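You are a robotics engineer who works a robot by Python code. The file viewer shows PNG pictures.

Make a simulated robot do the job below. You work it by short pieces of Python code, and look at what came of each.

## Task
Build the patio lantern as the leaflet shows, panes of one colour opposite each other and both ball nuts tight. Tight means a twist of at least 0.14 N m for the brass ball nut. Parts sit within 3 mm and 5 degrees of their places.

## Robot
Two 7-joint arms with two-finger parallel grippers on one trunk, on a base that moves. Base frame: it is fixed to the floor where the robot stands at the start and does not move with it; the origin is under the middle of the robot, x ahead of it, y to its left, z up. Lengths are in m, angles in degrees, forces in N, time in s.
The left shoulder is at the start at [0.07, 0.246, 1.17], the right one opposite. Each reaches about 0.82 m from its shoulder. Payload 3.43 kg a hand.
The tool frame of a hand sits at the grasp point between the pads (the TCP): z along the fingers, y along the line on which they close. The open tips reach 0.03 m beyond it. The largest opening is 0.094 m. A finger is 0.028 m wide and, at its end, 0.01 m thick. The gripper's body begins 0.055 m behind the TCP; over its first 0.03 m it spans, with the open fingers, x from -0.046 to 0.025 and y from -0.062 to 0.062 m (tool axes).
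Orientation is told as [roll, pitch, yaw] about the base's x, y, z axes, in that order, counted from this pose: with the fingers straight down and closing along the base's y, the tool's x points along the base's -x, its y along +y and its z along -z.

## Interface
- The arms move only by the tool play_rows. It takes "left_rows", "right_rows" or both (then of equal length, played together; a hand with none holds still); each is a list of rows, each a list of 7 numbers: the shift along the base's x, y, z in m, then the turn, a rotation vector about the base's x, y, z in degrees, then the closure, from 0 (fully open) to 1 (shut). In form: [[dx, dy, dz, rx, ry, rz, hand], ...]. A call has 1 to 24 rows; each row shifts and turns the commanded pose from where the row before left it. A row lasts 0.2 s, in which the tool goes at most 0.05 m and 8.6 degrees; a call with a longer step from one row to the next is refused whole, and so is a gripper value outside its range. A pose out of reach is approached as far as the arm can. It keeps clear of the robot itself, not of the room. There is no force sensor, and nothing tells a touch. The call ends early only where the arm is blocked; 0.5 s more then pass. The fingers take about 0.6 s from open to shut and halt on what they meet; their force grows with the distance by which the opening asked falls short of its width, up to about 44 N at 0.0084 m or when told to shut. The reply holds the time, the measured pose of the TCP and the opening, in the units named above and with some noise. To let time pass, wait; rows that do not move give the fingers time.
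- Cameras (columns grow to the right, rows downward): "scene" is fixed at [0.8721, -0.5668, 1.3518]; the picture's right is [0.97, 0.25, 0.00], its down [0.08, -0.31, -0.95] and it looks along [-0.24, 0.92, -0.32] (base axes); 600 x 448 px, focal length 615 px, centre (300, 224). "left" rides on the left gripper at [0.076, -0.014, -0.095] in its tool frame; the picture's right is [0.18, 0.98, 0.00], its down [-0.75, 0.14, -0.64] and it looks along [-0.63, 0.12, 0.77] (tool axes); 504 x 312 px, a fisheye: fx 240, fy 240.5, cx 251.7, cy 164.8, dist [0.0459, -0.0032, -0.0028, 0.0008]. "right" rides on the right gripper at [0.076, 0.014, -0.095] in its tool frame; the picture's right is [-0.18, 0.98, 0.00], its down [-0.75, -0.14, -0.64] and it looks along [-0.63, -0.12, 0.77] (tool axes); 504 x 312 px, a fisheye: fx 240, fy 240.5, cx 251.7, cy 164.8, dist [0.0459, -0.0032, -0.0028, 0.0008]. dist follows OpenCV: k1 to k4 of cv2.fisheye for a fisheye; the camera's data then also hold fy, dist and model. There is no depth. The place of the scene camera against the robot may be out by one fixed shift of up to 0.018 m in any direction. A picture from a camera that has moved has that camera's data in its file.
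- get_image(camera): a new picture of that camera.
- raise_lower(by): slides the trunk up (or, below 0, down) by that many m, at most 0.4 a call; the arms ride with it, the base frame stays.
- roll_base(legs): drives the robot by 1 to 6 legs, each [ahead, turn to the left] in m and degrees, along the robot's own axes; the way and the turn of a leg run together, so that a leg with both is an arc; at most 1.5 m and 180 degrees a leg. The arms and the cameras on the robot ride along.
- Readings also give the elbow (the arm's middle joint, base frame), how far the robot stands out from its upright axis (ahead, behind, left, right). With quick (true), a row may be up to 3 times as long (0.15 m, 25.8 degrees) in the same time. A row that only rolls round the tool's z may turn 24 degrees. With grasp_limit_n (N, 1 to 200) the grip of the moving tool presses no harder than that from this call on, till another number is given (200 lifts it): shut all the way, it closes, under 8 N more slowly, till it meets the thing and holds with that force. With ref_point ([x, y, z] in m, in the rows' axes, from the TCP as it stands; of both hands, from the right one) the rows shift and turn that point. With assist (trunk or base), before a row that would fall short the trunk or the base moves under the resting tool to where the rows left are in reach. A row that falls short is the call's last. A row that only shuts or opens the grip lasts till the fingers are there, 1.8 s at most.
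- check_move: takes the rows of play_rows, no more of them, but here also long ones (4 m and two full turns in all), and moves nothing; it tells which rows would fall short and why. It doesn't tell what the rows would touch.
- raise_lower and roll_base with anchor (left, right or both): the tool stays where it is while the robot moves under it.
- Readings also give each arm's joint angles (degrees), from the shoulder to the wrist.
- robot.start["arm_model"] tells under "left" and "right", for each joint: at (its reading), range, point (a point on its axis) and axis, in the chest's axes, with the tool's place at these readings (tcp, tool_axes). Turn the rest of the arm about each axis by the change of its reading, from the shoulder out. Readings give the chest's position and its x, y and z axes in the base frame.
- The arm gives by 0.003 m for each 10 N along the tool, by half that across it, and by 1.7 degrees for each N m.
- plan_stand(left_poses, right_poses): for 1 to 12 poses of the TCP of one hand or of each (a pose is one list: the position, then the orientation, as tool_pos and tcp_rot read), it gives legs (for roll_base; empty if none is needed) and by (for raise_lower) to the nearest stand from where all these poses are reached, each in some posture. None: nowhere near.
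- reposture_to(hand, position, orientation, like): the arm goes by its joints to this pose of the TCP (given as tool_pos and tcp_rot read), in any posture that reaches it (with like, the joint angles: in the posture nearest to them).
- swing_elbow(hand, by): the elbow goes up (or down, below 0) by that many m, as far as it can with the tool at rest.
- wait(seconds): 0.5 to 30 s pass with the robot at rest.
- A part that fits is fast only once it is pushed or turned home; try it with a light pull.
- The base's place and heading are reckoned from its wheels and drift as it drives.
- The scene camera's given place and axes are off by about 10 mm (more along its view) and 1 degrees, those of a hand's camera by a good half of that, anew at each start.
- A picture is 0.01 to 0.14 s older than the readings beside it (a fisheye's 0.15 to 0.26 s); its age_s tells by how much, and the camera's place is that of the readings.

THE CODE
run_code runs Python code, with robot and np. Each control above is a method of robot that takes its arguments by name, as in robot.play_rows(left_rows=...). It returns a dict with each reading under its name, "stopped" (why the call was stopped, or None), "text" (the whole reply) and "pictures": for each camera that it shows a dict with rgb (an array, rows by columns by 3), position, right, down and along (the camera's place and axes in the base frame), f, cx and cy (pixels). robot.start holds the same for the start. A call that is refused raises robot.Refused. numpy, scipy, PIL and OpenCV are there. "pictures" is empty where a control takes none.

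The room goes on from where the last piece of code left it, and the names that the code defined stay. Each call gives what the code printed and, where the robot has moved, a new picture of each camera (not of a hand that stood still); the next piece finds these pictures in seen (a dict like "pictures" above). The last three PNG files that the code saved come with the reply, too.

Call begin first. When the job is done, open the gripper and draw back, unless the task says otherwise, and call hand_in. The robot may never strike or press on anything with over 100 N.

Request:
begin()

```text
The code runs in /workdir/runs/start0.
t: 0.0
left_tool_pos: [0.4473, 0.3542, 1.2336]
left_tcp_rot: [0.1, -0.1, 0.1]
left_opening: 0.0941
left_joint angles: [154.1, 60.0, 51.3, 95.0, -8.7, -136.5, 80.5]
left_elbow: [0.157, 0.4861, 1.3087]
right_tool_pos: [0.4878, -0.0386, 1.1764]
right_tcp_rot: [0.0, -0.1, 0.0]
right_opening: 0.0938
right_joint angles: [130.3, 18.6, 70.5, 83.6, 92.5, 110.0, -157.1]
right_elbow: [0.2932, -0.3129, 1.3462]
trunk travel left (down, up): [-0.75, 0.09]
robot x, y, heading: [-0.0028, -0.0013, 0.1]
stands out: [0.543, 0.272, 0.561, 0.386]
chest position: [-0.0008, 0.0003, 1.1685]
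chest axes: [[1.0, 0.0, -0.0001], [0.0, 1.0, -0.0001], [0.0001, 0.0001, 1.0]]
at 0 s; pictures: scene, right, left
```

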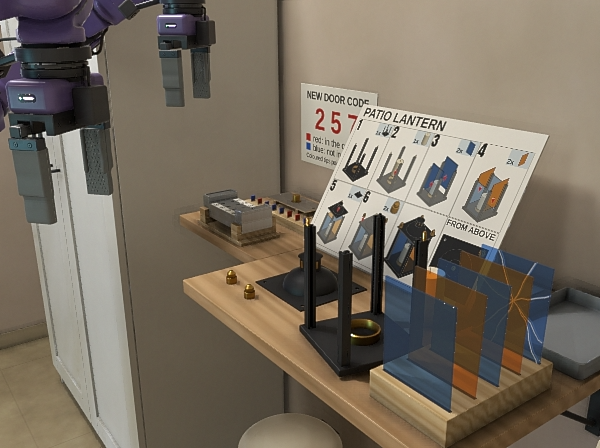

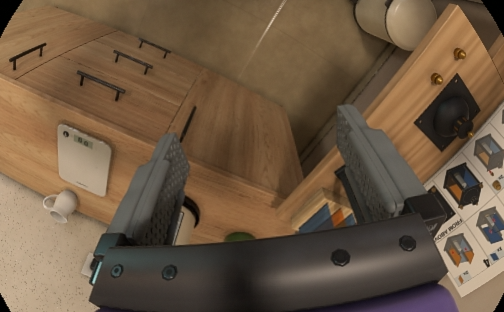

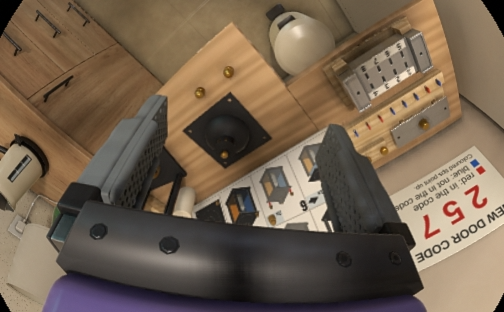

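```python
from PIL import Image
import cv2, json
print(robot.start.keys())
for k,v in robot.start.items():
    if k not in ('pictures','text'): print(k, v)
for c,p in robot.start['pictures'].items():
    print(c,{k:v for k,v in p.items() if k!='rgb'})
def save(rgb,name,box=None,s=3):
    im=Image.fromarray(np.asarray(rgb).astype(np.uint8))
    if box: im=im.crop(box)
    im=im.resize((int(im.width*s),int(im.height*s)),Image.BICUBIC)
    im.save(name)
P=robot.start['pictures']
save(P['scene']['rgb'],'a.png',(290,80,570,300),5)
save(P['scene']['rgb'],'b.png',(170,180,600,448),3.2)
```

```text
dict_keys(['stopped', 'text', 't', 'left_tool_pos', 'left_tcp_rot', 'left_opening', 'left_joint angles', 'left_elbow', 'right_tool_pos', 'right_tcp_rot', 'right_opening', 'right_joint angles', 'right_elbow', 'trunk travel left (down, up)', 'robot x, y, heading', 'stands out', 'chest position', 'chest axes', 'pictures', 'arm_model'])
stopped None
t 0.0
left_tool_pos [0.4473, 0.3542, 1.2336]
left_tcp_rot [0.1, -0.1, 0.1]
left_opening 0.0941
left_joint angles [154.1, 60.0, 51.3, 95.0, -8.7, -136.5, 80.5]
left_elbow [0.157, 0.4861, 1.3087]
right_tool_pos [0.4878, -0.0386, 1.1764]
right_tcp_rot [0.0, -0.1, 0.0]
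right_opening 0.0938
right_joint angles [130.3, 18.6, 70.5, 83.6, 92.5, 110.0, -157.1]
right_elbow [0.2932, -0.3129, 1.3462]
trunk travel left (down, up) [-0.75, 0.09]
robot x, y, heading [-0.0028, -0.0013, 0.1]
stands out [0.543, 0.272, 0.561, 0.386]
chest position [-0.0008, 0.0003, 1.1685]
chest axes [[1.0, 0.0, -0.0001], [0.0, 1.0, -0.0001], [0.0001, 0.0001, 1.0]]
arm_model {'left': {'at': [154.12, 59.98, 51.26, 94.96, -8.66, -136.48, 80.48], 'range': [[-66.0, 170.0], [-23.0, 147.0], [-147.0, 147.0], [2.0, 144.0], [-164.0, 164.0], [-164.0, 164.0], [-172.0, 172.0]], 'point': [[0.0698, 0.1769, 0.0001], [0.0698, 0.2461, 0.0001], [0.0888, 0.3213, 0.0392], [0.1585, 0.4852, 0.1404], [0.2566, 0.4602, 0.1861], [0.4466, 0.3547, 0.2531], [0.4467, 0.3547, 0.1981]], 'axis': [[0.0, -1.0, -0.0001], [-0.8998, -0.0001, 0.4363], [-0.2183, -0.8658, -0.4503], [0.4655, 0.3132, -0.8278], [-0.8356, 0.4637, -0.2944], [-0.8544, -0.1442, 0.4991], [-0.0012, -0.0002, 1.0]], 'slides': [False, False, False, False, False, False, False], 'tcp': [0.4468, 0.3547, 0.0631], 'tool_axes': [[-1.0, -0.0011, -0.0012], [-0.0011, 1.0, 0.0002], [0.0012, 0.0002, -1.0]]}, 'right': {'at': [130.28, 18.55, 70.47, 83.63, 92.47, 110.04, -157.07], 'range': [[-66.0, 170.0], [-23.0, 147.0], [-147.0, 147.0], [2.0, 144.0], [-164.0, 164.0], [-164.0, 164.0], [-172.0, 172.0]], 'point': [[0.0698, -0.1772, 0.0001], [0.0698, -0.2464, 0.0], [0.1327, -0.2741, 0.0533], [0.2924, -0.3121, 0.1757], [0.3682, -0.2332, 0.1948], [0.487, -0.0392, 0.1964], [0.487, -0.0392, 0.1414]], 'axis': [[0.0, -1.0, -0.0001], [0.6466, 0.0001, -0.7628], [0.7232, -0.3183, 0.6129], [-0.5282, 0.3168, 0.7878], [0.5224, 0.8527, 0.0074], [-0.3375, 0.7977, -0.4997], [0.0001, 0.0006, -1.0]], 'slides': [False, False, False, False, False, False, False], 'tcp': [0.487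, -0.0391, 0.0064], 'tool_axes': [[-1.0, -0.0003, -0.0001], [-0.0003, 1.0, 0.0006], [0.0001, 0.0006, -1.0]]}}
scene {'position': array([ 0.8721, -0.5668,  1.3518]), 'right': array([0.9685, 0.2491, 0.    ]), 'down': array([ 0.0806, -0.3134, -0.9462]), 'along': array([-0.2357,  0.9164, -0.3236]), 'f': 615.4, 'cx': 300.0, 'cy': 224.0, 'age_s': 0.094}
right {'position': array([ 0.4107, -0.0248,  1.2714]), 'right': array([0.1836, 0.983 , 0.    ]), 'down': array([ 0.7544, -0.141 ,  0.641 ]), 'along': array([ 0.6301, -0.1176, -0.7675]), 'f': 240.0, 'cx': 251.7, 'cy': 164.8, 'fy': 240.5, 'dist': array([ 0.0459, -0.0032, -0.0028,  0.0008]), 'model': 'fisheye', 'age_s': 0.223}
left {'position': array([0.3726, 0.34  , 1.3267]), 'right': array([-1.852e-01,  9.827e-01,  7.000e-04]), 'down': array([0.7535, 0.1415, 0.6421]), 'along': array([ 0.6309,  0.1195, -0.7666]), 'f': 240.0, 'cx': 251.7, 'cy': 164.8, 'fy': 240.5, 'dist': array([ 0.0459, -0.0032, -0.0028,  0.0008]), 'model': 'fisheye', 'age_s': 0.218}
at 0 s; pictures: a.png, b.png
```

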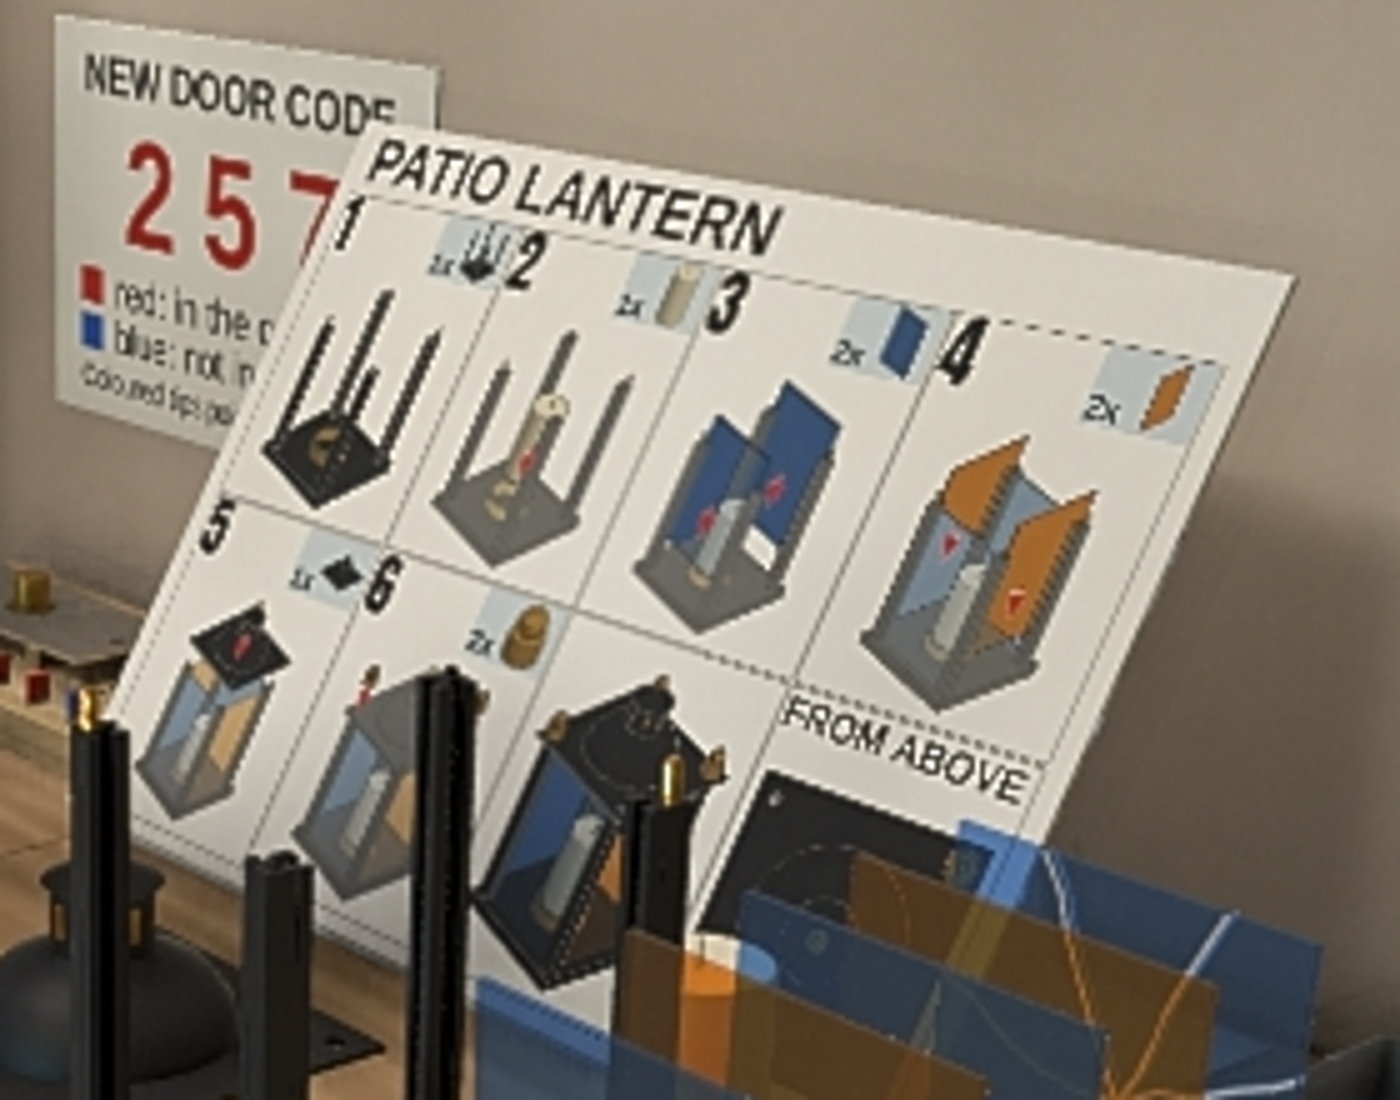

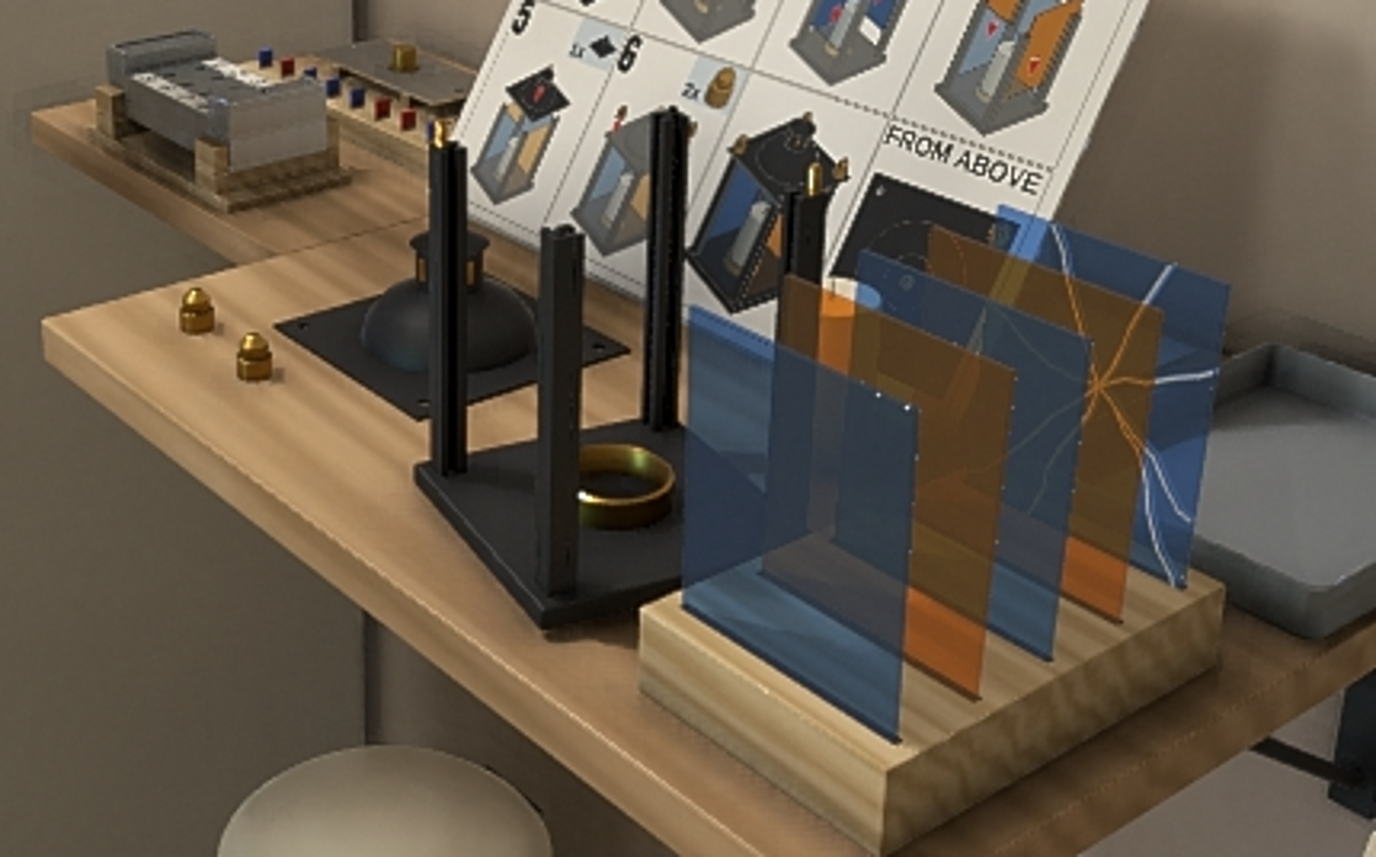

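```python
from scipy.spatial.transform import Rotation as Rot
from scipy.optimize import least_squares
np.set_printoptions(precision=4,suppress=True,linewidth=160)
def camR(c): 
    M=np.array([c['right'],c['down'],c['along']],float).T
    U,_,Vt=np.linalg.svd(M); return U@Vt
def bear(c,uv):
    uv=np.asarray(uv,float)
    x=(uv[...,0]-c['cx'])/c['f']; y=(uv[...,1]-c['cy'])/c.get('fy',c['f'])
    if c.get('model')=='fisheye':
        td=np.hypot(x,y); k=c['dist']; t=td.copy()
        for i in range(15):
            t=td/(1+k[0]*t**2+k[1]*t**4+k[2]*t**6+k[3]*t**8)
        s=np.sin(t)/np.maximum(td,1e-9)
        return np.stack([x*s,y*s,np.cos(t)],-1)
    d=np.stack([x,y,np.ones_like(x)],-1); return d/np.linalg.norm(d,axis=-1,keepdims=True)
def ray(c,uv): return bear(c,uv)@camR(c).T
def proj(c,Pw):
    p=(np.asarray(Pw,float)-c['position'])@camR(c)
    if c.get('model')=='fisheye':
        r=np.hypot(p[...,0],p[...,1]); t=np.arctan2(r,p[...,2]); k=c['dist']
        td=t*(1+k[0]*t**2+k[1]*t**4+k[2]*t**6+k[3]*t**8); s=td/np.maximum(r,1e-9)
        return np.stack([c['cx']+c['f']*p[...,0]*s,c['cy']+c['fy']*p[...,1]*s],-1)
    return np.stack([c['cx']+c['f']*p[...,0]/p[...,2],c['cy']+c['f']*p[...,1]/p[...,2]],-1)
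def onz(c,uv,z):
    d=ray(c,uv); t=(z-c['position'][2])/d[...,2]; return c['position']+d*np.asarray(t)[...,None]
def tri(obs):
    A=np.zeros((3,3));b=np.zeros(3)
    for c,uv in obs:
        d=ray(c,uv);M=np.eye(3)-np.outer(d,d);A+=M;b+=M@c['position']
    X=np.linalg.solve(A,b)
    return X,[np.round(proj(c,X)-uv,1) for c,uv in obs]
S0=P['scene'];L0=P['left'];R0=P['right']
print('nutA',tri([(S0,(231.5,277)),(L0,(229,72)),(R0,(460,54))]))
print('nutB',tri([(S0,(249.5,292)),(L0,(200,92)),(R0,(437,79))]))
print('corner',tri([(S0,(183,280)),(L0,(233,22)),(R0,(454,4))]))
print('roofknob',tri([(S0,(310,253)),(L0,(224,155)),(R0,(466,128))]))
save(L0['rgb'],'a.png',None,3)
save(R0['rgb'],'b.png',None,3)
```

```text
nutA (array([0.5159, 0.3273, 0.9243]), [array([-3.7,  3.5]), array([-0.1,  4.5]), array([ 2.4, -0.6])])
nutB (array([0.5631, 0.2805, 0.9232]), [array([-4.4,  3.7]), array([0.2, 4.8]), array([ 2. , -0.7])])
corner (array([0.4307, 0.318 , 0.9111]), [array([-3.5,  4.6]), array([-1.3,  3.9]), array([ 5. , -0.4])])
roofknob (array([0.6496, 0.3413, 0.9744]), [array([-3.4,  4.3]), array([0.7, 0.5]), array([2.1, 3.6])])
at 0 s; pictures: a.png, b.png
```

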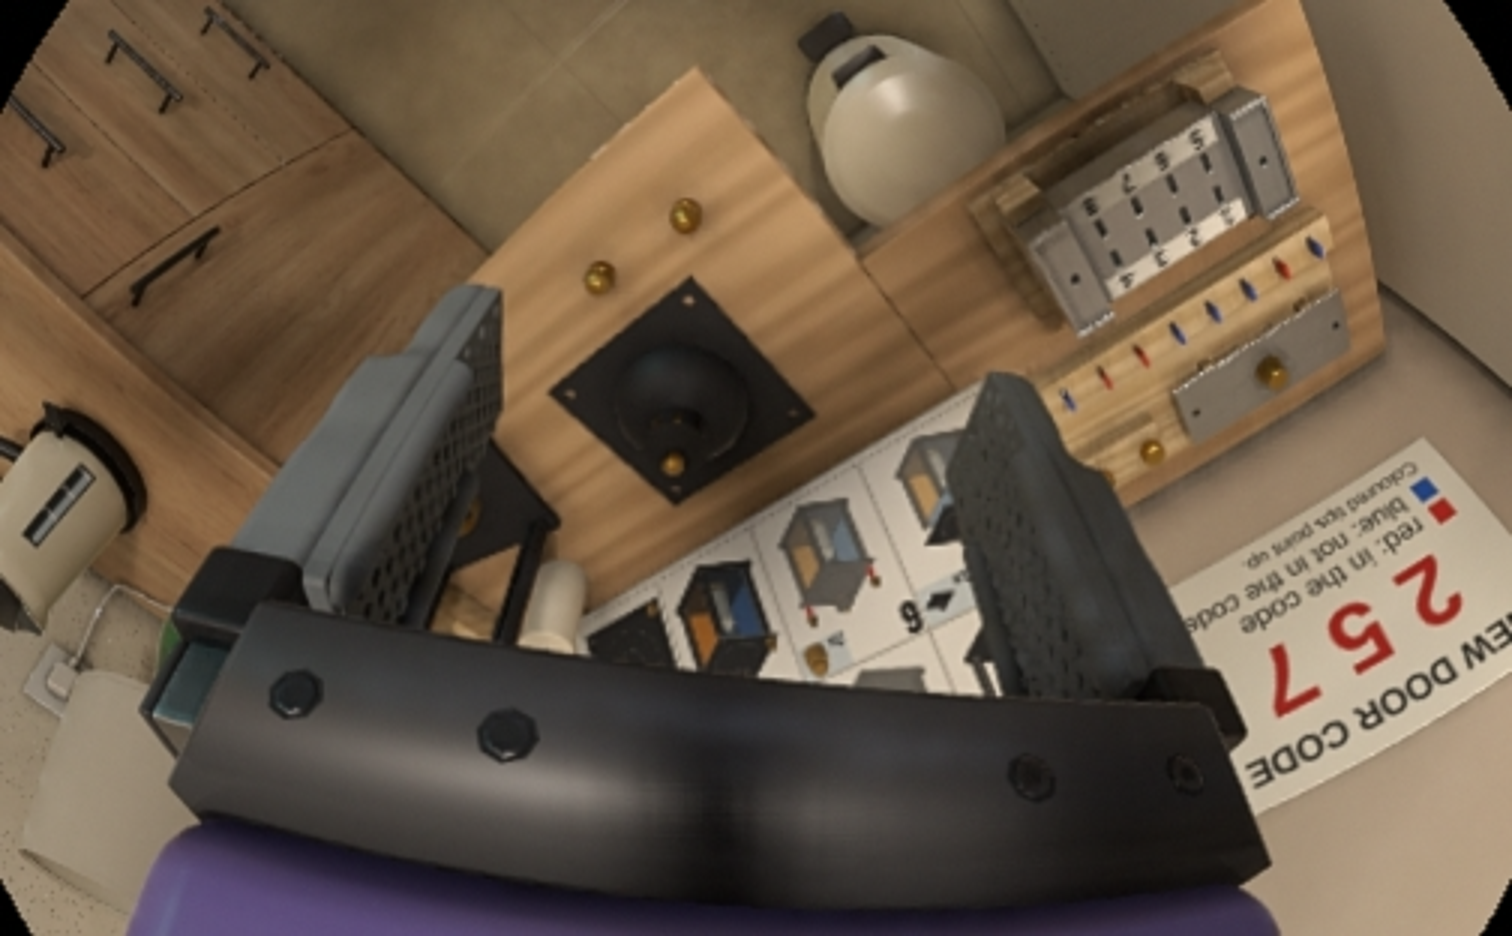

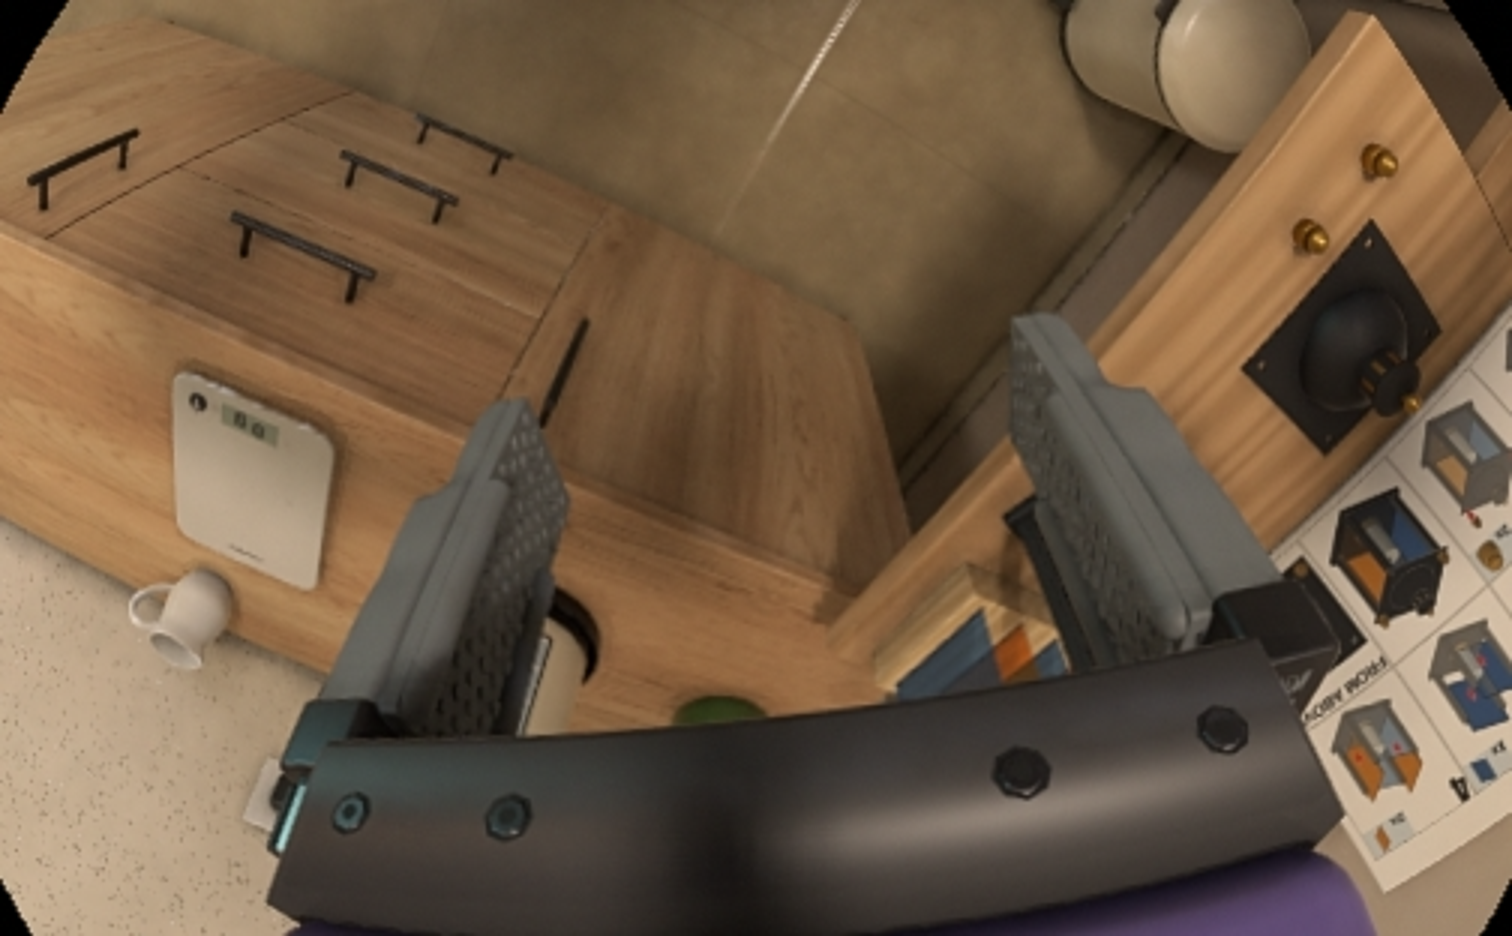

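```python
def b2(u,v): return (170+u/3.2,180+v/3.2)
for n,(u,v),z in [('tcorner',(45,320),.911),('tedge',(745,850),.911),('tleft',(400,225),.911),('base c1',(415,470),.921),('base c2',(545,612),.921),('post3',(660,425),.921),('ring',(620,470),.93),
   ('rack1',(640,690),.911),('rack2',(885,855),.911),('rack3',(1222,660),.911),('rackt1',(640,608),.945),('rackt2',(885,768),.945),('rackt3',(1222,585),.945),('roof',(275,325),.912),('roof',(420,418),.912),('roof',(630,350),.912),('tray',(1320,635),.911)]:
    print(n,onz(S0,b2(u,v),z))
for n,(u,v),z in [('candle',(562,580),.911),('candle top',(550,650),.99),('leaf',(590,610),.911),('leaf',(980,380),.911)]:
    print(n,onz(L0,(u/3,v/3),z))
for n,(u,v),z in [('t',(830,640),.911),('t',(1370,15),.911),('counter',(0,220),.87),('counter',(850,590),.87),('floor',(850,320),0),('floor',(1160,130),0),('floor',(900,480),0),('floor',(350,92),0.1),('bin',(1230,60),0.35)]:
    print(n,onz(R0,(u/3,v/3),z))
```

```text
tcorner [0.4301 0.338  0.911 ]
tedge [ 0.8423 -0.0061  0.911 ]
tleft [0.5814 0.5241 0.911 ]
base c1 [0.673  0.2057 0.921 ]
base c2 [0.7523 0.105  0.921 ]
post3 [0.7747 0.2777 0.921 ]
ring [0.7654 0.2122 0.93  ]
rack1 [0.7948 0.0765 0.911 ]
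rack2 [0.8881 0.0031 0.911 ]
rack3 [1.0121 0.1529 0.911 ]
rackt1 [0.7931 0.0792 0.945 ]
rackt2 [0.8855 0.0033 0.945 ]
rackt3 [1.0076 0.151  0.945 ]
roof [0.5546 0.3609 0.912 ]
roof [0.658  0.2735 0.912 ]
roof [0.7457 0.377  0.912 ]
tray [1.0521 0.1812 0.911 ]
candle [0.8395 0.2594 0.911 ]
candle top [0.8343 0.2646 0.99  ]
leaf [0.8739 0.2848 0.911 ]
leaf [0.5857 0.5376 0.911 ]
t [ 0.8662 -0.049   0.911 ]
t [0.4336 0.3126 0.911 ]
counter [ 0.359  -0.6135  0.87  ]
counter [ 0.8556 -0.0281  0.87  ]
floor [1.0539 0.0434 0.    ]
floor [0.7355 0.6714 0.    ]
floor [1.4733 0.1143 0.    ]
floor [ 0.3968 -0.7051  0.1   ]
bin [0.5493 0.5872 0.35  ]
at 0 s; pictures: none, as the robot has not moved
```

```python
import time
RB=np.diag([-1.,1,-1])
def rpy2R(r): return Rot.from_euler('xyz',r,degrees=True).as_matrix()@RB
def R2rpy(R): return Rot.from_matrix(R@RB.T).as_euler('xyz',degrees=True)
last=robot.start
grip={'left':0.,'right':0.}
cmd={}
def meas(h,r=None):
    r=r or last
    return np.array(r[h+'_tool_pos'],float),rpy2R(r[h+'_tcp_rot'])
def sync(h=None):
    for k in ([h] if h else ['left','right']): cmd[k]=meas(k)
sync()
def st(r=None,hs=('left','right')):
    r=r or last
    for h in hs: print(h,r[h+'_tool_pos'],r[h+'_tcp_rot'],'open',r[h+'_opening'],'J',r[h+'_joint angles'],'elb',r[h+'_elbow'])
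    print('t',r['t'],'stopped',r['stopped'],'base',r['robot x, y, heading'],'chest',r['chest position'])
def mkrows(p0,R0_,p1,R1,g,v=0.03,w=7,n=None):
    d=np.array(p1)-p0; rv=Rot.from_matrix(R1@R0_.T).as_rotvec(degrees=True)
    n=n or max(1,int(np.ceil(max(np.linalg.norm(d)/v,np.linalg.norm(rv)/w)-1e-9)))
    return [[*map(float,d/n),*map(float,rv/n),float(g)] for i in range(n)]
def play(h,rows,**kw):
    global last
    for i in range(0,len(rows),24):
        ch=rows[i:i+24]
        last=robot.play_rows(**{h+'_rows':ch},**kw)
        p,R=cmd[h]
        for r in ch:
            p=p+np.array(r[:3]);R=Rot.from_rotvec(r[3:6],degrees=True).as_matrix()@R
        cmd[h]=(p,R);grip[h]=ch[-1][6]
        if last['stopped']:
            print('STOPPED',last['stopped']); print(last['text']); sync(h); raise RuntimeError('stopped')
    return last
def move(h,p=None,rpy=None,g=None,v=0.03,w=7,d=None,R=None,**kw):
    p0,R0_=cmd[h]
    p1=p0 if p is None else np.array(p,float)
    if d is not None: p1=p1+np.array(d,float)
    R1=R if R is not None else (R0_ if rpy is None else rpy2R(rpy))
    return play(h,mkrows(p0,R0_,p1,R1,grip[h] if g is None else g,v,w),**kw)
def chk(h,way):
    p0,R0_=cmd[h];rows=[]
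    for p,rpy in way:
        R1=rpy2R(rpy);rows+=mkrows(p0,R0_,np.array(p,float),R1,grip[h],n=1);p0,R0_=np.array(p,float),R1
    r=robot.check_move(**{h+'_rows':rows});print(r['text']);return r
def pic(c):
    r=robot.get_image(camera=c); p=dict(r['pictures'][c]); p['r']={k:v for k,v in r.items() if k not in('pictures',)}; return p
chk('right',[([0.5,-0.08,1.28],[0,-75,15])])
print(robot.get_image(camera='right')['text'])
```

```text
every row is in reach
taken
at 0 s; pictures: scene
```

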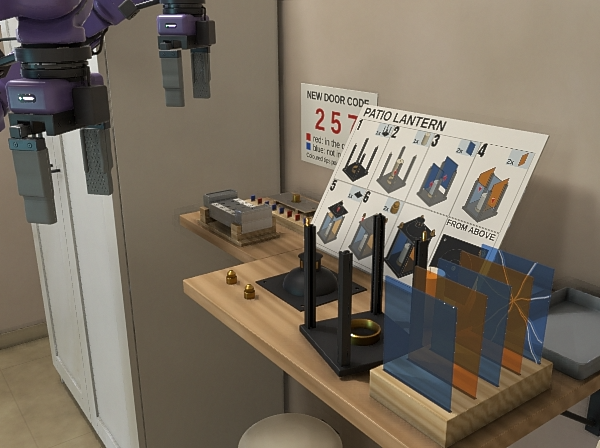

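```python
move('right',[0.52,-0.08,1.28],[0,-65,15]);st()
```

```text
left [0.4475, 0.3543, 1.2334] [0.1, 0.0, 0.1] open 0.0941 J [154.1, 60.0, 51.3, 94.9, -8.7, -136.5, 80.4] elb [0.157, 0.4861, 1.3087]
right [0.5204, -0.0797, 1.2798] [0.2, -64.7, 15.0] open 0.0938 J [140.7, 45.2, 72.8, 120.6, 51.2, 69.3, -126.5] elb [0.2188, -0.4323, 1.3397]
t 2.6 stopped None base [-0.0028, -0.0013, 0.1] chest [-0.0008, 0.0002, 1.1685]
at 3 s; pictures: scene, right
```

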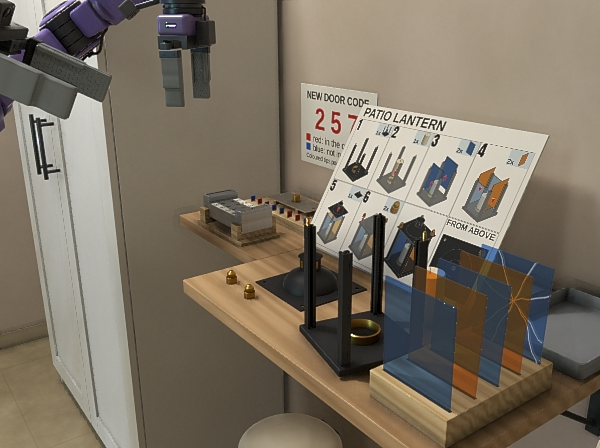

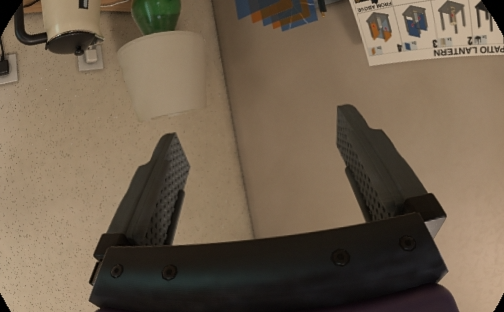

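```python
def ab(p): return np.array([p[0]*.643+p[1]*.766,-p[0]*.766+p[1]*.643,p[2]])
X,e=tri([(S0,(180,215)),(L0,(432,0))]);print(X,ab(X),e)
for uv in [(180,215),(235,262)]: print(ab(onz(S0,uv,.911)))
for uv in [(52,362),(100,447)]: print('cab floor',ab(onz(S0,uv,0.0)))
for uv in [(1385,350),(1300,0),(1120,500)]: print('shelf2',ab(onz(L0,np.array(uv)/3,.911)))
for uv in [(1070,95),(1005,0)]: print('cab floor',ab(onz(L0,np.array(uv)/3,0)))
for uv in [(850,320),(610,200),(350,92),(900,480)]: print('counter floor',ab(onz(R0,np.array(uv)/3,0.0)),ab(onz(R0,np.array(uv)/3,0.1)))
for uv in [(0,220),(850,590)]: print('counter top',ab(onz(R0,np.array(uv)/3,0.75)),ab(onz(R0,np.array(uv)/3,0.85)))
move('right',[0.49,-0.04,1.25],[0,0,0]);st()
```

```text
[0.2795 0.6449 0.9212] [0.6737 0.2006 0.9212] [array([-0.5,  0.1]), array([0.1, 0.7])]
[0.688  0.2298 0.911 ]
[ 0.6491 -0.0921  0.911 ]
cab floor [0.5816 1.3522 0.    ]
cab floor [0.5683 0.7188 0.    ]
shelf2 [0.9766 0.2067 0.911 ]
shelf2 [0.6781 0.2105 0.911 ]
shelf2 [ 0.964  -0.0595  0.911 ]
cab floor [0.9905 0.2761 0.    ]
cab floor [0.7769 0.263  0.    ]
counter floor [ 0.7109 -0.7794  0.    ] [ 0.6742 -0.7441  0.1   ]
counter floor [ 0.202  -0.7845  0.    ] [ 0.2054 -0.7488  0.1   ]
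counter floor [-0.3302 -0.7937  0.    ] [-0.285  -0.7573  0.1   ]
counter floor [ 1.0349 -1.0551  0.    ] [ 0.9728 -0.9981  0.1   ]
counter top [-0.3839 -0.7708  0.75  ] [-0.2633 -0.6864  0.85  ]
counter top [ 0.6134 -0.776   0.75  ] [ 0.5427 -0.6905  0.85  ]
left [0.4475, 0.3545, 1.2333] [0.1, 0.0, 0.1] open 0.0941 J [154.1, 60.0, 51.3, 94.9, -8.7, -136.5, 80.4] elb [0.157, 0.4861, 1.3087]
right [0.4894, -0.0395, 1.2502] [-0.1, 0.2, 0.0] open 0.0938 J [137.5, 13.6, 68.0, 72.1, 94.5, 121.0, -169.2] elb [0.2717, -0.2887, 1.3738]
t 5.2 stopped None base [-0.0028, -0.0013, 0.1] chest [-0.0008, 0.0004, 1.1685]
at 5 s; pictures: scene, right
```

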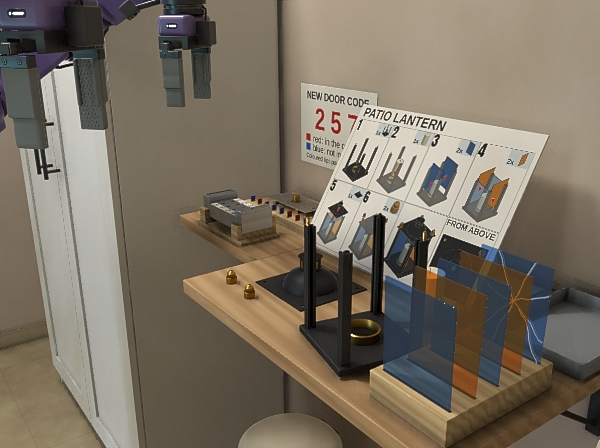

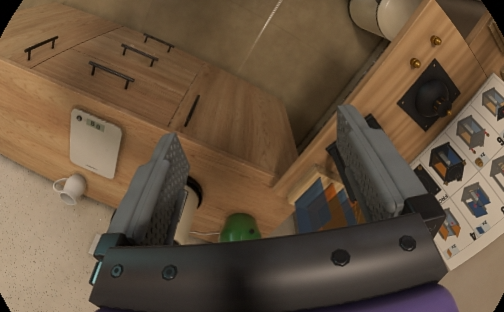

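```python
last=robot.roll_base(legs=[[0,-11],[0.305,0],[0,46]]);print(last['text']);sync()
```

```text
t: 10.2
left_tool_pos: [0.4585, 0.4892, 1.2321]
left_tcp_rot: [0.1, 0.0, 34.9]
left_opening: 0.0941
left_joint angles: [154.2, 59.9, 51.1, 95.0, -8.7, -136.3, 80.4]
left_elbow: [0.1462, 0.4328, 1.3109]
right_tool_pos: [0.7174, 0.1891, 1.2507]
right_tcp_rot: [0.0, 0.1, 34.9]
right_opening: 0.0938
right_joint angles: [137.6, 13.6, 68.0, 72.2, 94.4, 120.9, -169.1]
right_elbow: [0.6826, -0.1363, 1.3744]
trunk travel left (down, up): [-0.75, 0.09]
robot x, y, heading: [0.2952, -0.0548, 35.0]
stands out: [0.545, 0.272, 0.56, 0.366]
chest position: [0.2938, -0.0569, 1.1696]
chest axes: [[0.8203, 0.5719, -0.0003], [-0.5719, 0.8203, 0.0006], [0.0006, -0.0003, 1.0]]
at 10 s; pictures: scene, right, left
```

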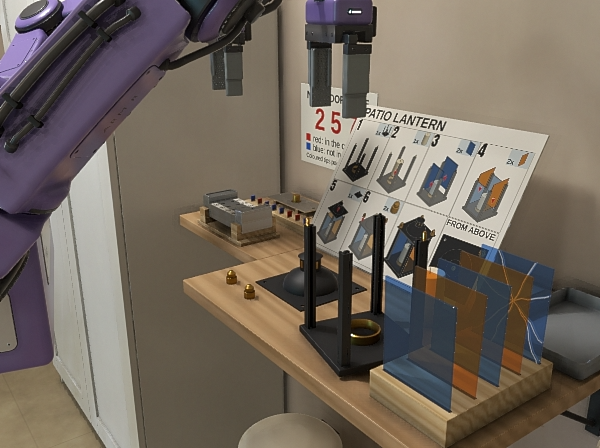

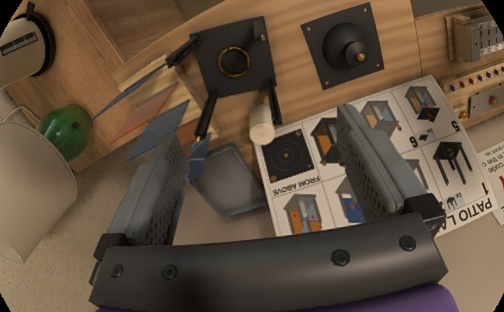

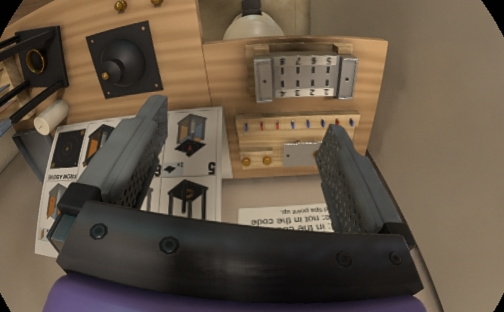

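```python
CO={'right':np.array([0.076,0.014,-0.095]),'left':np.array([0.076,-0.014,-0.095])}
def cam2tcp(h,c,rpy): return np.array(c)-rpy2R(rpy)@CO[h]
V={}
def snap(n,c,wait=0.3):
    time.sleep(wait)
    p=pic(c); r=robot.play_rows(**{c+'_rows':[[0,0,0,0,0,0,grip[c]]]}) if False else None
    V[n]=p; return p
V['r0']=dict(seen['right']);V['l0']=dict(seen['left'])
r=robot.get_image(camera='right');print(r.keys()); print({k:v for k,v in r['pictures']['right'].items() if k!='rgb'})
p=cam2tcp('right',[0.66,0.27,1.27],[0,-38,60]);print(p)
chk('right',[(p,[0,-38,60])])
move('right',p,[0,-38,60]);st()
save(snap('r1','right')['rgb'][::-1,::-1],'a.png',None,3)
```

```text
dict_keys(['stopped', 'text', 'taken', 'pictures'])
{'position': array([0.6478, 0.1574, 1.3446]), 'right': array([-0.413 ,  0.9108, -0.0007]), 'down': array([0.6982, 0.3171, 0.6418]), 'along': array([ 0.5848,  0.2646, -0.7668]), 'f': 240.0, 'cx': 251.7, 'cy': 164.8, 'fy': 240.5, 'dist': array([ 0.0459, -0.0032, -0.0028,  0.0008]), 'model': 'fisheye', 'age_s': 0.228}
[0.7313 0.3655 1.2419]
every row is in reach
left [0.4577, 0.4898, 1.2325] [0.0, 0.1, 34.9] open 0.0941 J [154.2, 59.9, 51.1, 95.0, -8.7, -136.3, 80.4] elb [0.1462, 0.4328, 1.3109]
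right [0.7306, 0.3661, 1.2401] [-0.1, -37.9, 59.9] open 0.0938 J [125.9, 1.8, 77.2, 63.9, 82.1, 77.7, -163.1] elb [0.68, -0.0677, 1.3359]
t 12.2 stopped None base [0.2952, -0.0548, 34.9] chest [0.293, -0.0563, 1.1699]
at 12 s; pictures: scene, right, a.png
```

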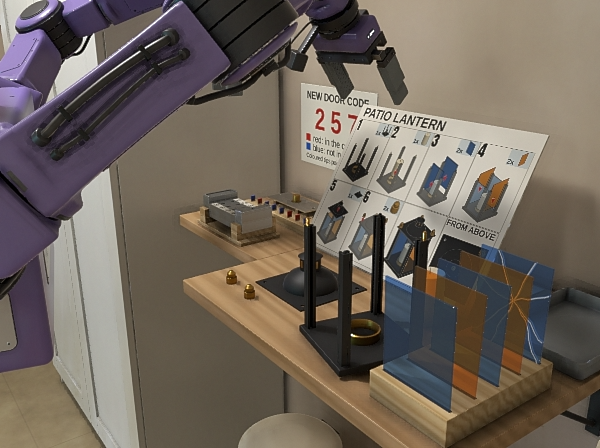

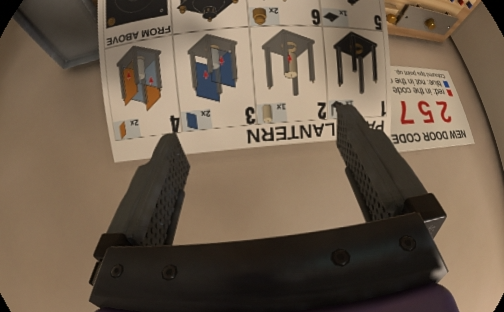

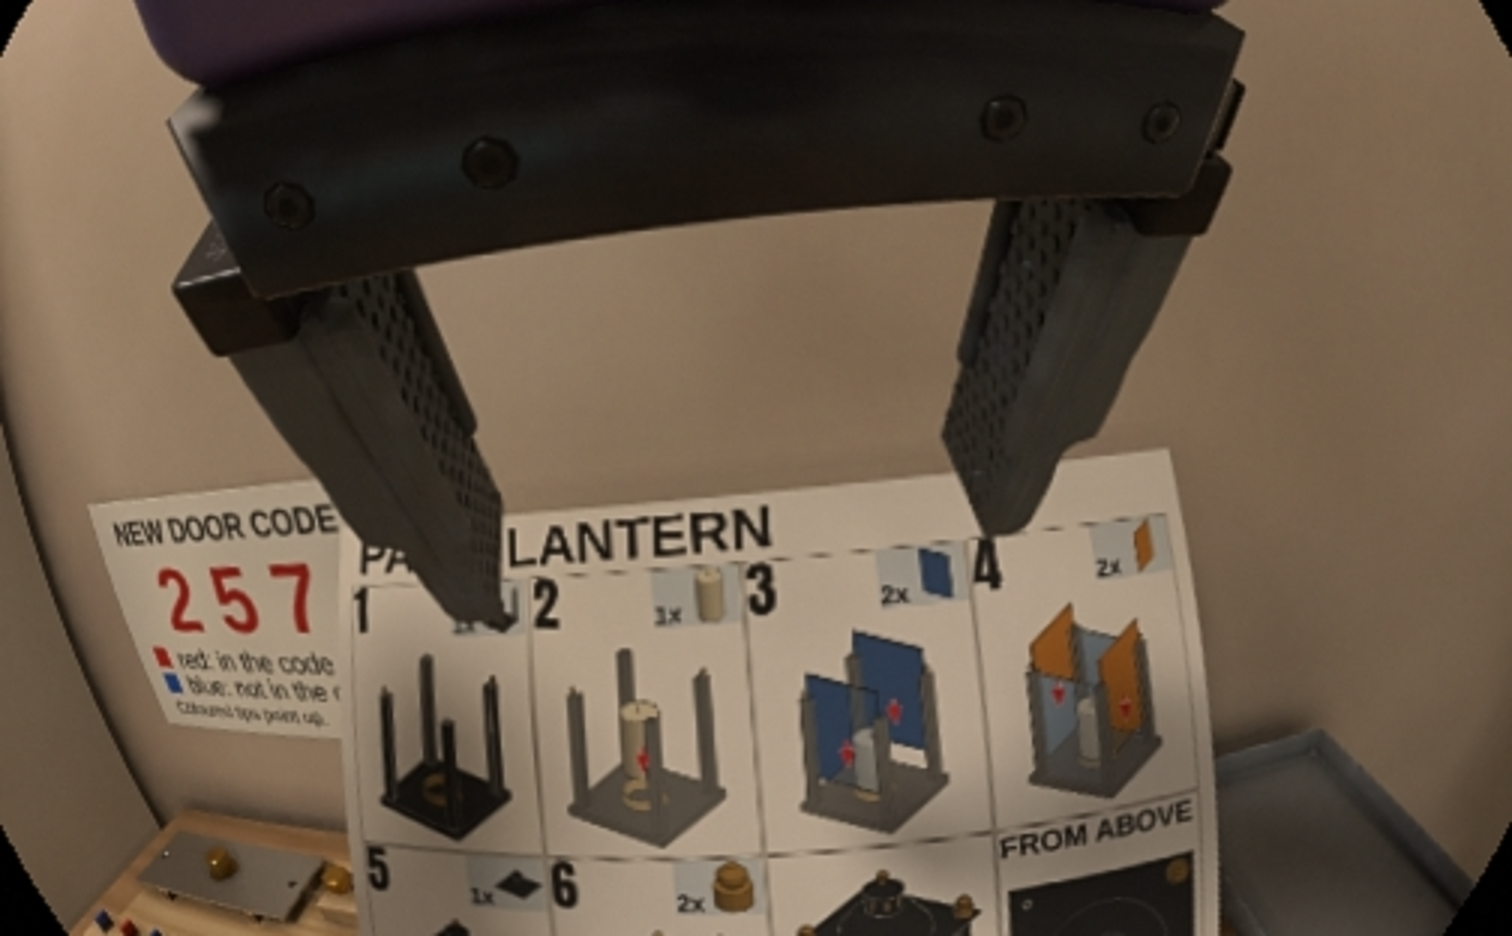

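```python
def snap(n,c,wait=0.35):
    time.sleep(wait)
    p=pic(c); p['tcp']=meas(c); p['cmd']=cmd.get(c)
    V[n]=p; return p
move('right',[0.765,0.365,1.13],[0,-5,60]);st()
save(snap('r2','right')['rgb'][::-1,::-1],'a.png',(60,60,460,312),3.8)
```

```text
left [0.4572, 0.4889, 1.2332] [0.0, 0.0, 34.9] open 0.0941 J [154.3, 59.9, 51.1, 94.9, -8.6, -136.4, 80.4] elb [0.1462, 0.4328, 1.3109]
right [0.7403, 0.3638, 1.211] [0.0, -29.4, 59.9] open 0.0938 J [123.9, -2.5, 73.8, 55.3, 88.1, 83.9, -172.6] elb [0.6693, -0.0469, 1.3219]
t 13.1 stopped None base [0.2952, -0.0549, 34.9] chest [0.292, -0.0562, 1.1697]
at 13 s; pictures: scene, right, a.png
```

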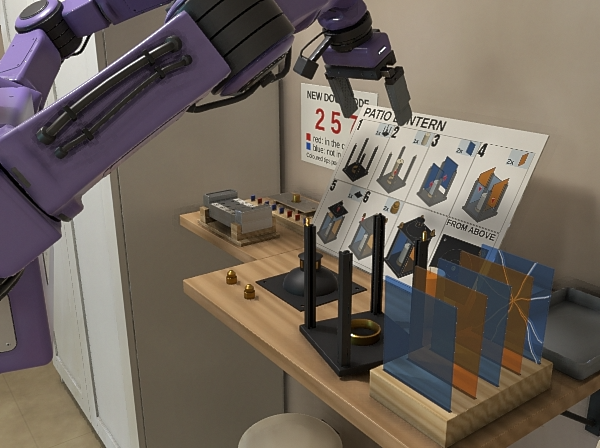

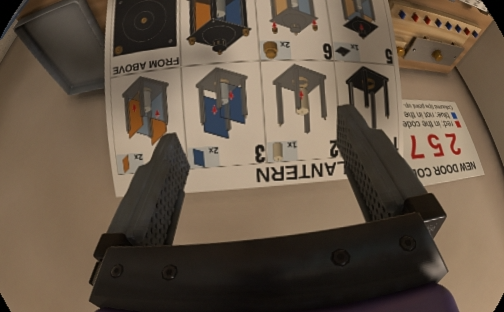

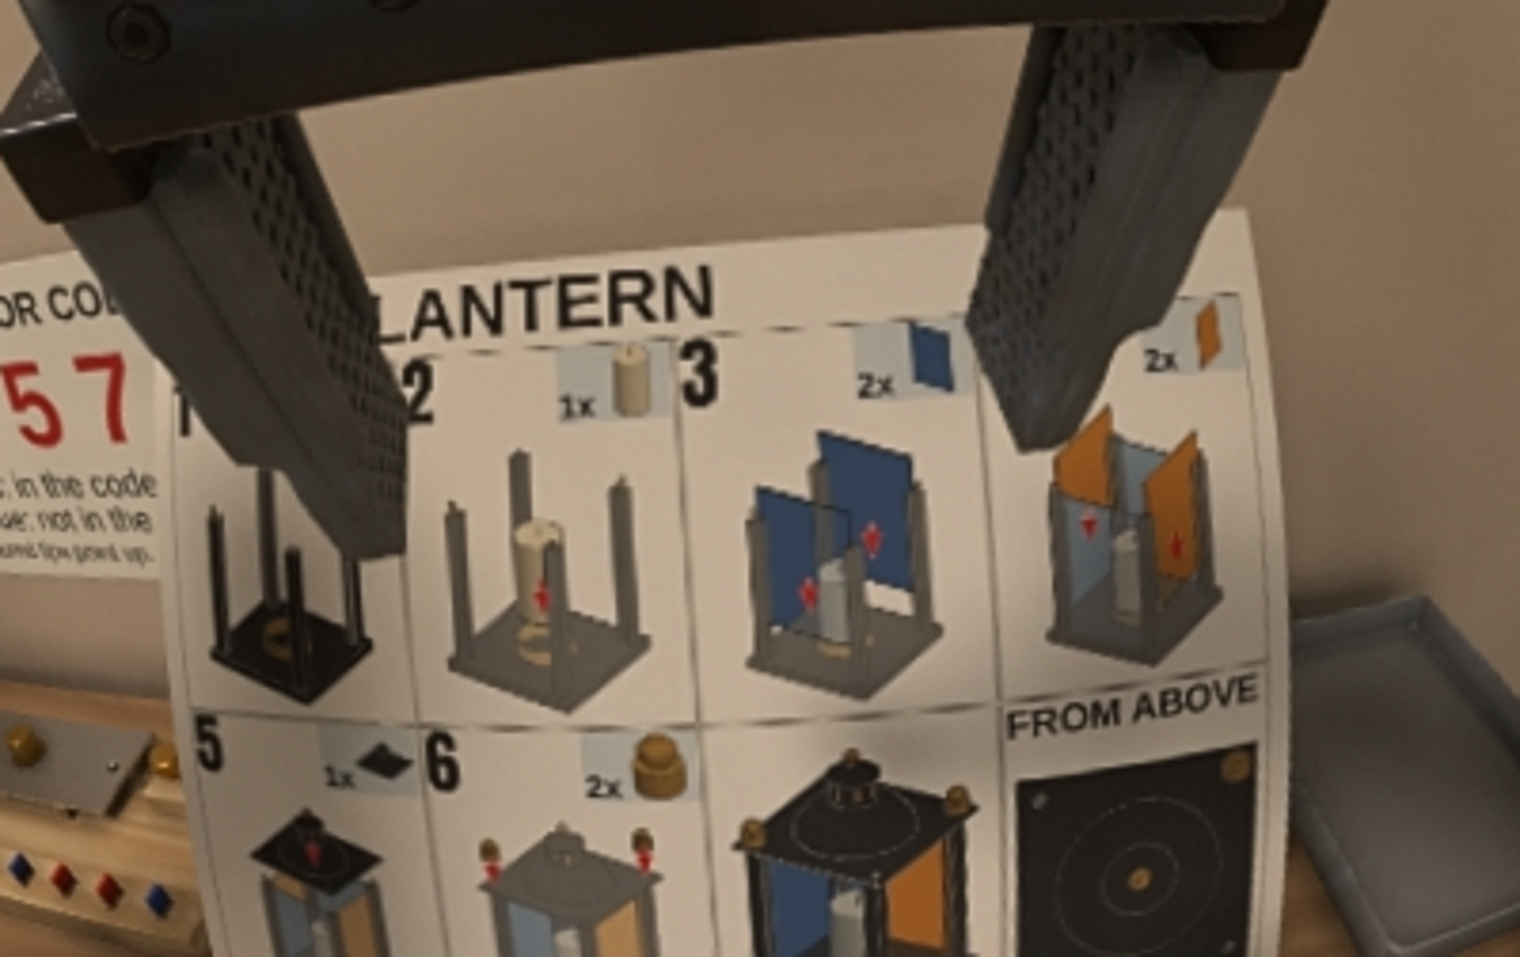

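```python
print(last['text']);print(last.keys())
AM=robot.start['arm_model']
def fk(h,q,r=None,full=False):
    r=r or last;m=AM[h]
    R=np.eye(3);t=np.zeros(3);pts=[]
    for i in range(7):
        a=np.array(m['axis'][i]);a=a/np.linalg.norm(a);p=np.array(m['point'][i])
        pts.append(R@p+t)
        Ri=Rot.from_rotvec(a*np.radians(q[i]-m['at'][i])).as_matrix()
        t=R@(p-Ri@p)+t;R=R@Ri
    C=np.array(r['chest axes']).T;c=np.array(r['chest position'])
    Pp=C@(R@np.array(m['tcp'])+t)+c;Rr=C@R@np.array(m['tool_axes']).T
    if full: return Pp,Rr,np.array(pts)@C.T+c
    return Pp,Rr
for h in ('left','right'):
    p,R=fk(h,last[h+'_joint angles']);print(p,R2rpy(R),last[h+'_tool_pos'])
def ik(h,p,R,q0,r=None,wm=0.0):
    rg=np.array(AM[h]['range']);q0=np.clip(np.array(q0,float),rg[:,0]+1,rg[:,1]-1)
    mid=rg.mean(1);hw=(rg[:,1]-rg[:,0])/2
    def f(q):
        P_,R_=fk(h,q,r)
        return np.r_[(P_-p)*1000,Rot.from_matrix(R_@R.T).as_rotvec(degrees=True)*3,(q-q0)*0.003,wm*((q-mid)/hw)**3]
    s=least_squares(f,q0,bounds=(rg[:,0],rg[:,1]),max_nfev=60)
    return s.x,np.linalg.norm(s.fun[:6])
rng=np.random.default_rng(0)
def iks(h,p,rpy,n=14,r=None):
    rg=np.array(AM[h]['range']);out=[]
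    for i in range(n):
        q,e=ik(h,np.array(p),rpy2R(rpy),rng.uniform(rg[:,0],rg[:,1]),r,wm=0.5)
        if e<1 and not any(np.abs(q-o).max()<12 for o in out): out.append(q)
    for q in out: print('  ',np.round(q),'elbow',np.round(fk(h,q,r,True)[2][3],2))
    return out
for yaw in (-70,20,110,200):
    print(yaw);iks('right',[0.765,0.205,1.15],[0,0,yaw])
```

```text
t: 13.1
left_tool_pos: [0.4572, 0.4889, 1.2332]
left_tcp_rot: [0.0, 0.0, 34.9]
left_opening: 0.0941
left_joint angles: [154.3, 59.9, 51.1, 94.9, -8.6, -136.4, 80.4]
left_elbow: [0.1462, 0.4328, 1.3109]
right_tool_pos: [0.7403, 0.3638, 1.211]
right_tcp_rot: [0.0, -29.4, 59.9]
right_opening: 0.0938
right_joint angles: [123.9, -2.5, 73.8, 55.3, 88.1, 83.9, -172.6]
right_elbow: [0.6693, -0.0469, 1.3219]
right hand out of reach, approached as far as the arm can: row 2 (row 2: joint 7 at its end (1 is at the shoulder); short by 0.016 m and 5.0 degrees)
right joints allow a turn about the tool's z of: [340.0, 0.0]
trunk travel left (down, up): [-0.75, 0.09]
robot x, y, heading: [0.2952, -0.0549, 34.9]
stands out: [0.655, 0.272, 0.56, 0.309]
chest position: [0.292, -0.0562, 1.1697]
chest axes: [[0.8207, 0.5714, 0.0005], [-0.5714, 0.8207, 0.0001], [-0.0003, -0.0003, 1.0]]
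dict_keys(['stopped', 'text', 't', 'left_tool_pos', 'left_tcp_rot', 'left_opening', 'left_joint angles', 'left_elbow', 'right_tool_pos', 'right_tcp_rot', 'right_opening', 'right_joint angles', 'right_elbow', 'right hand out of reach, approached as far as the arm can', "right joints allow a turn about the tool's z of", 'trunk travel left (down, up)', 'robot x, y, heading', 'stands out', 'chest position', 'chest axes', 'pictures'])
[0.456  0.4901 1.2337] [-0.0231 -0.1392 34.9393] [0.4572, 0.4889, 1.2332]
[0.7385 0.3656 1.2123] [ -0.041  -29.4703  59.9324] [0.7403, 0.3638, 1.211]
-70
   [ 114.   19.   84.   75.  -27. -122. -157.] elbow [ 0.74 -0.12  1.28]
   [126.  16.  66.  75.  92. 108. -59.] elbow [ 0.72 -0.13  1.33]
   [109.  19.  91.  75.  61. 127. -63.] elbow [ 0.75 -0.12  1.26]
   [135.  11.  52.  75. 109.  99. -61.] elbow [ 0.69 -0.12  1.36]
   [147.  -4.  28.  75.  14. -89. 161.] elbow [ 0.62 -0.09  1.4 ]
20
   [ 118.   19.   79.   75.   77.  117. -150.] elbow [ 0.74 -0.13  1.3 ]
   [ 132.   13.   56.   75.  -13. -102.   93.] elbow [ 0.7  -0.12  1.35]
   [ 117.   19.   80.   75.  -26. -118.  110.] elbow [ 0.74 -0.13  1.29]
110
   [ 121.   18.   74.   75.  -23. -114.   16.] elbow [ 0.73 -0.13  1.31]
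   [131.  14.  59.  75. 101. 103. 121.] elbow [ 0.7  -0.12  1.35]
   [122.  17.  72.  75.  85. 112. 121.] elbow [ 0.73 -0.13  1.31]
   [ 133.   12.   56.   75.  -13. -101.    3.] elbow [ 0.69 -0.12  1.35]
   [107.  19.  94.  75.  56. 130. 115.] elbow [ 0.75 -0.12  1.25]
200
   [122.  18.  73.  75.  84. 113.  31.] elbow [ 0.73 -0.13  1.31]
   [ 144.    2.   36.   75.    5.  -92. -103.] elbow [ 0.64 -0.1   1.39]
   [ 115.   19.   83.   75.  -26. -120.  -69.] elbow [ 0.74 -0.13  1.29]
at 13 s; pictures: none, as the robot has not moved
```

```python
def play(h,rows,**kw):
    global last
    for i in range(0,len(rows),24):
        ch=rows[i:i+24]
        last=robot.play_rows(**{h+'_rows':ch},**kw)
        p,R=cmd[h]
        for r in ch:
            p=p+np.array(r[:3]);R=Rot.from_rotvec(r[3:6],degrees=True).as_matrix()@R
        cmd[h]=(p,R);grip[h]=ch[-1][6]
        if last['stopped'] or any('out of reach' in k or 'blocked' in k for k in last):
            print('STOPPED',last['stopped']); print(last['text']); sync(h); raise RuntimeError('stopped')
    return last
sync()
move('right',[0.76,0.26,1.23],[0,-10,35])
move('right',[0.775,0.225,1.17],[0,12,35]);st()
save(snap('r3','right')['rgb'],'a.png',None,3)
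```

```text
STOPPED None
t: 15.5
left_tool_pos: [0.4574, 0.4898, 1.2329]
left_tcp_rot: [0.0, 0.0, 34.9]
left_opening: 0.0941
left_joint angles: [154.3, 59.9, 51.1, 94.9, -8.6, -136.4, 80.4]
left_elbow: [0.1487, 0.4311, 1.3079]
right_tool_pos: [0.7622, 0.2537, 1.216]
right_tcp_rot: [-0.1, -4.6, 35.1]
right_opening: 0.0938
right_joint angles: [129.5, 3.0, 65.0, 55.1, 92.6, 115.0, -172.9]
right_elbow: [0.6759, -0.0762, 1.3438]
right hand out of reach, approached as far as the arm can: row 2 (row 2: joint 7 at its end (1 is at the shoulder); short by 0.018 m and 6.0 degrees)
right joints allow a turn about the tool's z of: [340.0, 0.0]
trunk travel left (down, up): [-0.75, 0.09]
robot x, y, heading: [0.2952, -0.0549, 34.9]
stands out: [0.603, 0.272, 0.561, 0.313]
chest position: [0.2937, -0.056, 1.1696]
chest axes: [[0.8207, 0.5714, 0.0003], [-0.5714, 0.8207, -0.0005], [-0.0005, 0.0002, 1.0]]
Traceback (most recent call last):
  File "code11", line 16, in <module>
    move('right',[0.775,0.225,1.17],[0,12,35]);st()
    ~~~~^^^^^^^^^^^^^^^^^^^^^^^^^^^^^^^^^^^^^^
  File "code4", line 40, in move
    return play(h,mkrows(p0,R0_,p1,R1,grip[h] if g is None else g,v,w),**kw)
  File "code11", line 12, in play
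    print('STOPPED',last['stopped']); print(last['text']); sync(h); raise RuntimeError('stopped')
                                                                    ^^^^^^^^^^^^^^^^^^^^^^^^^^^^^
RuntimeError: stopped
at 15 s; pictures: scene, right
```

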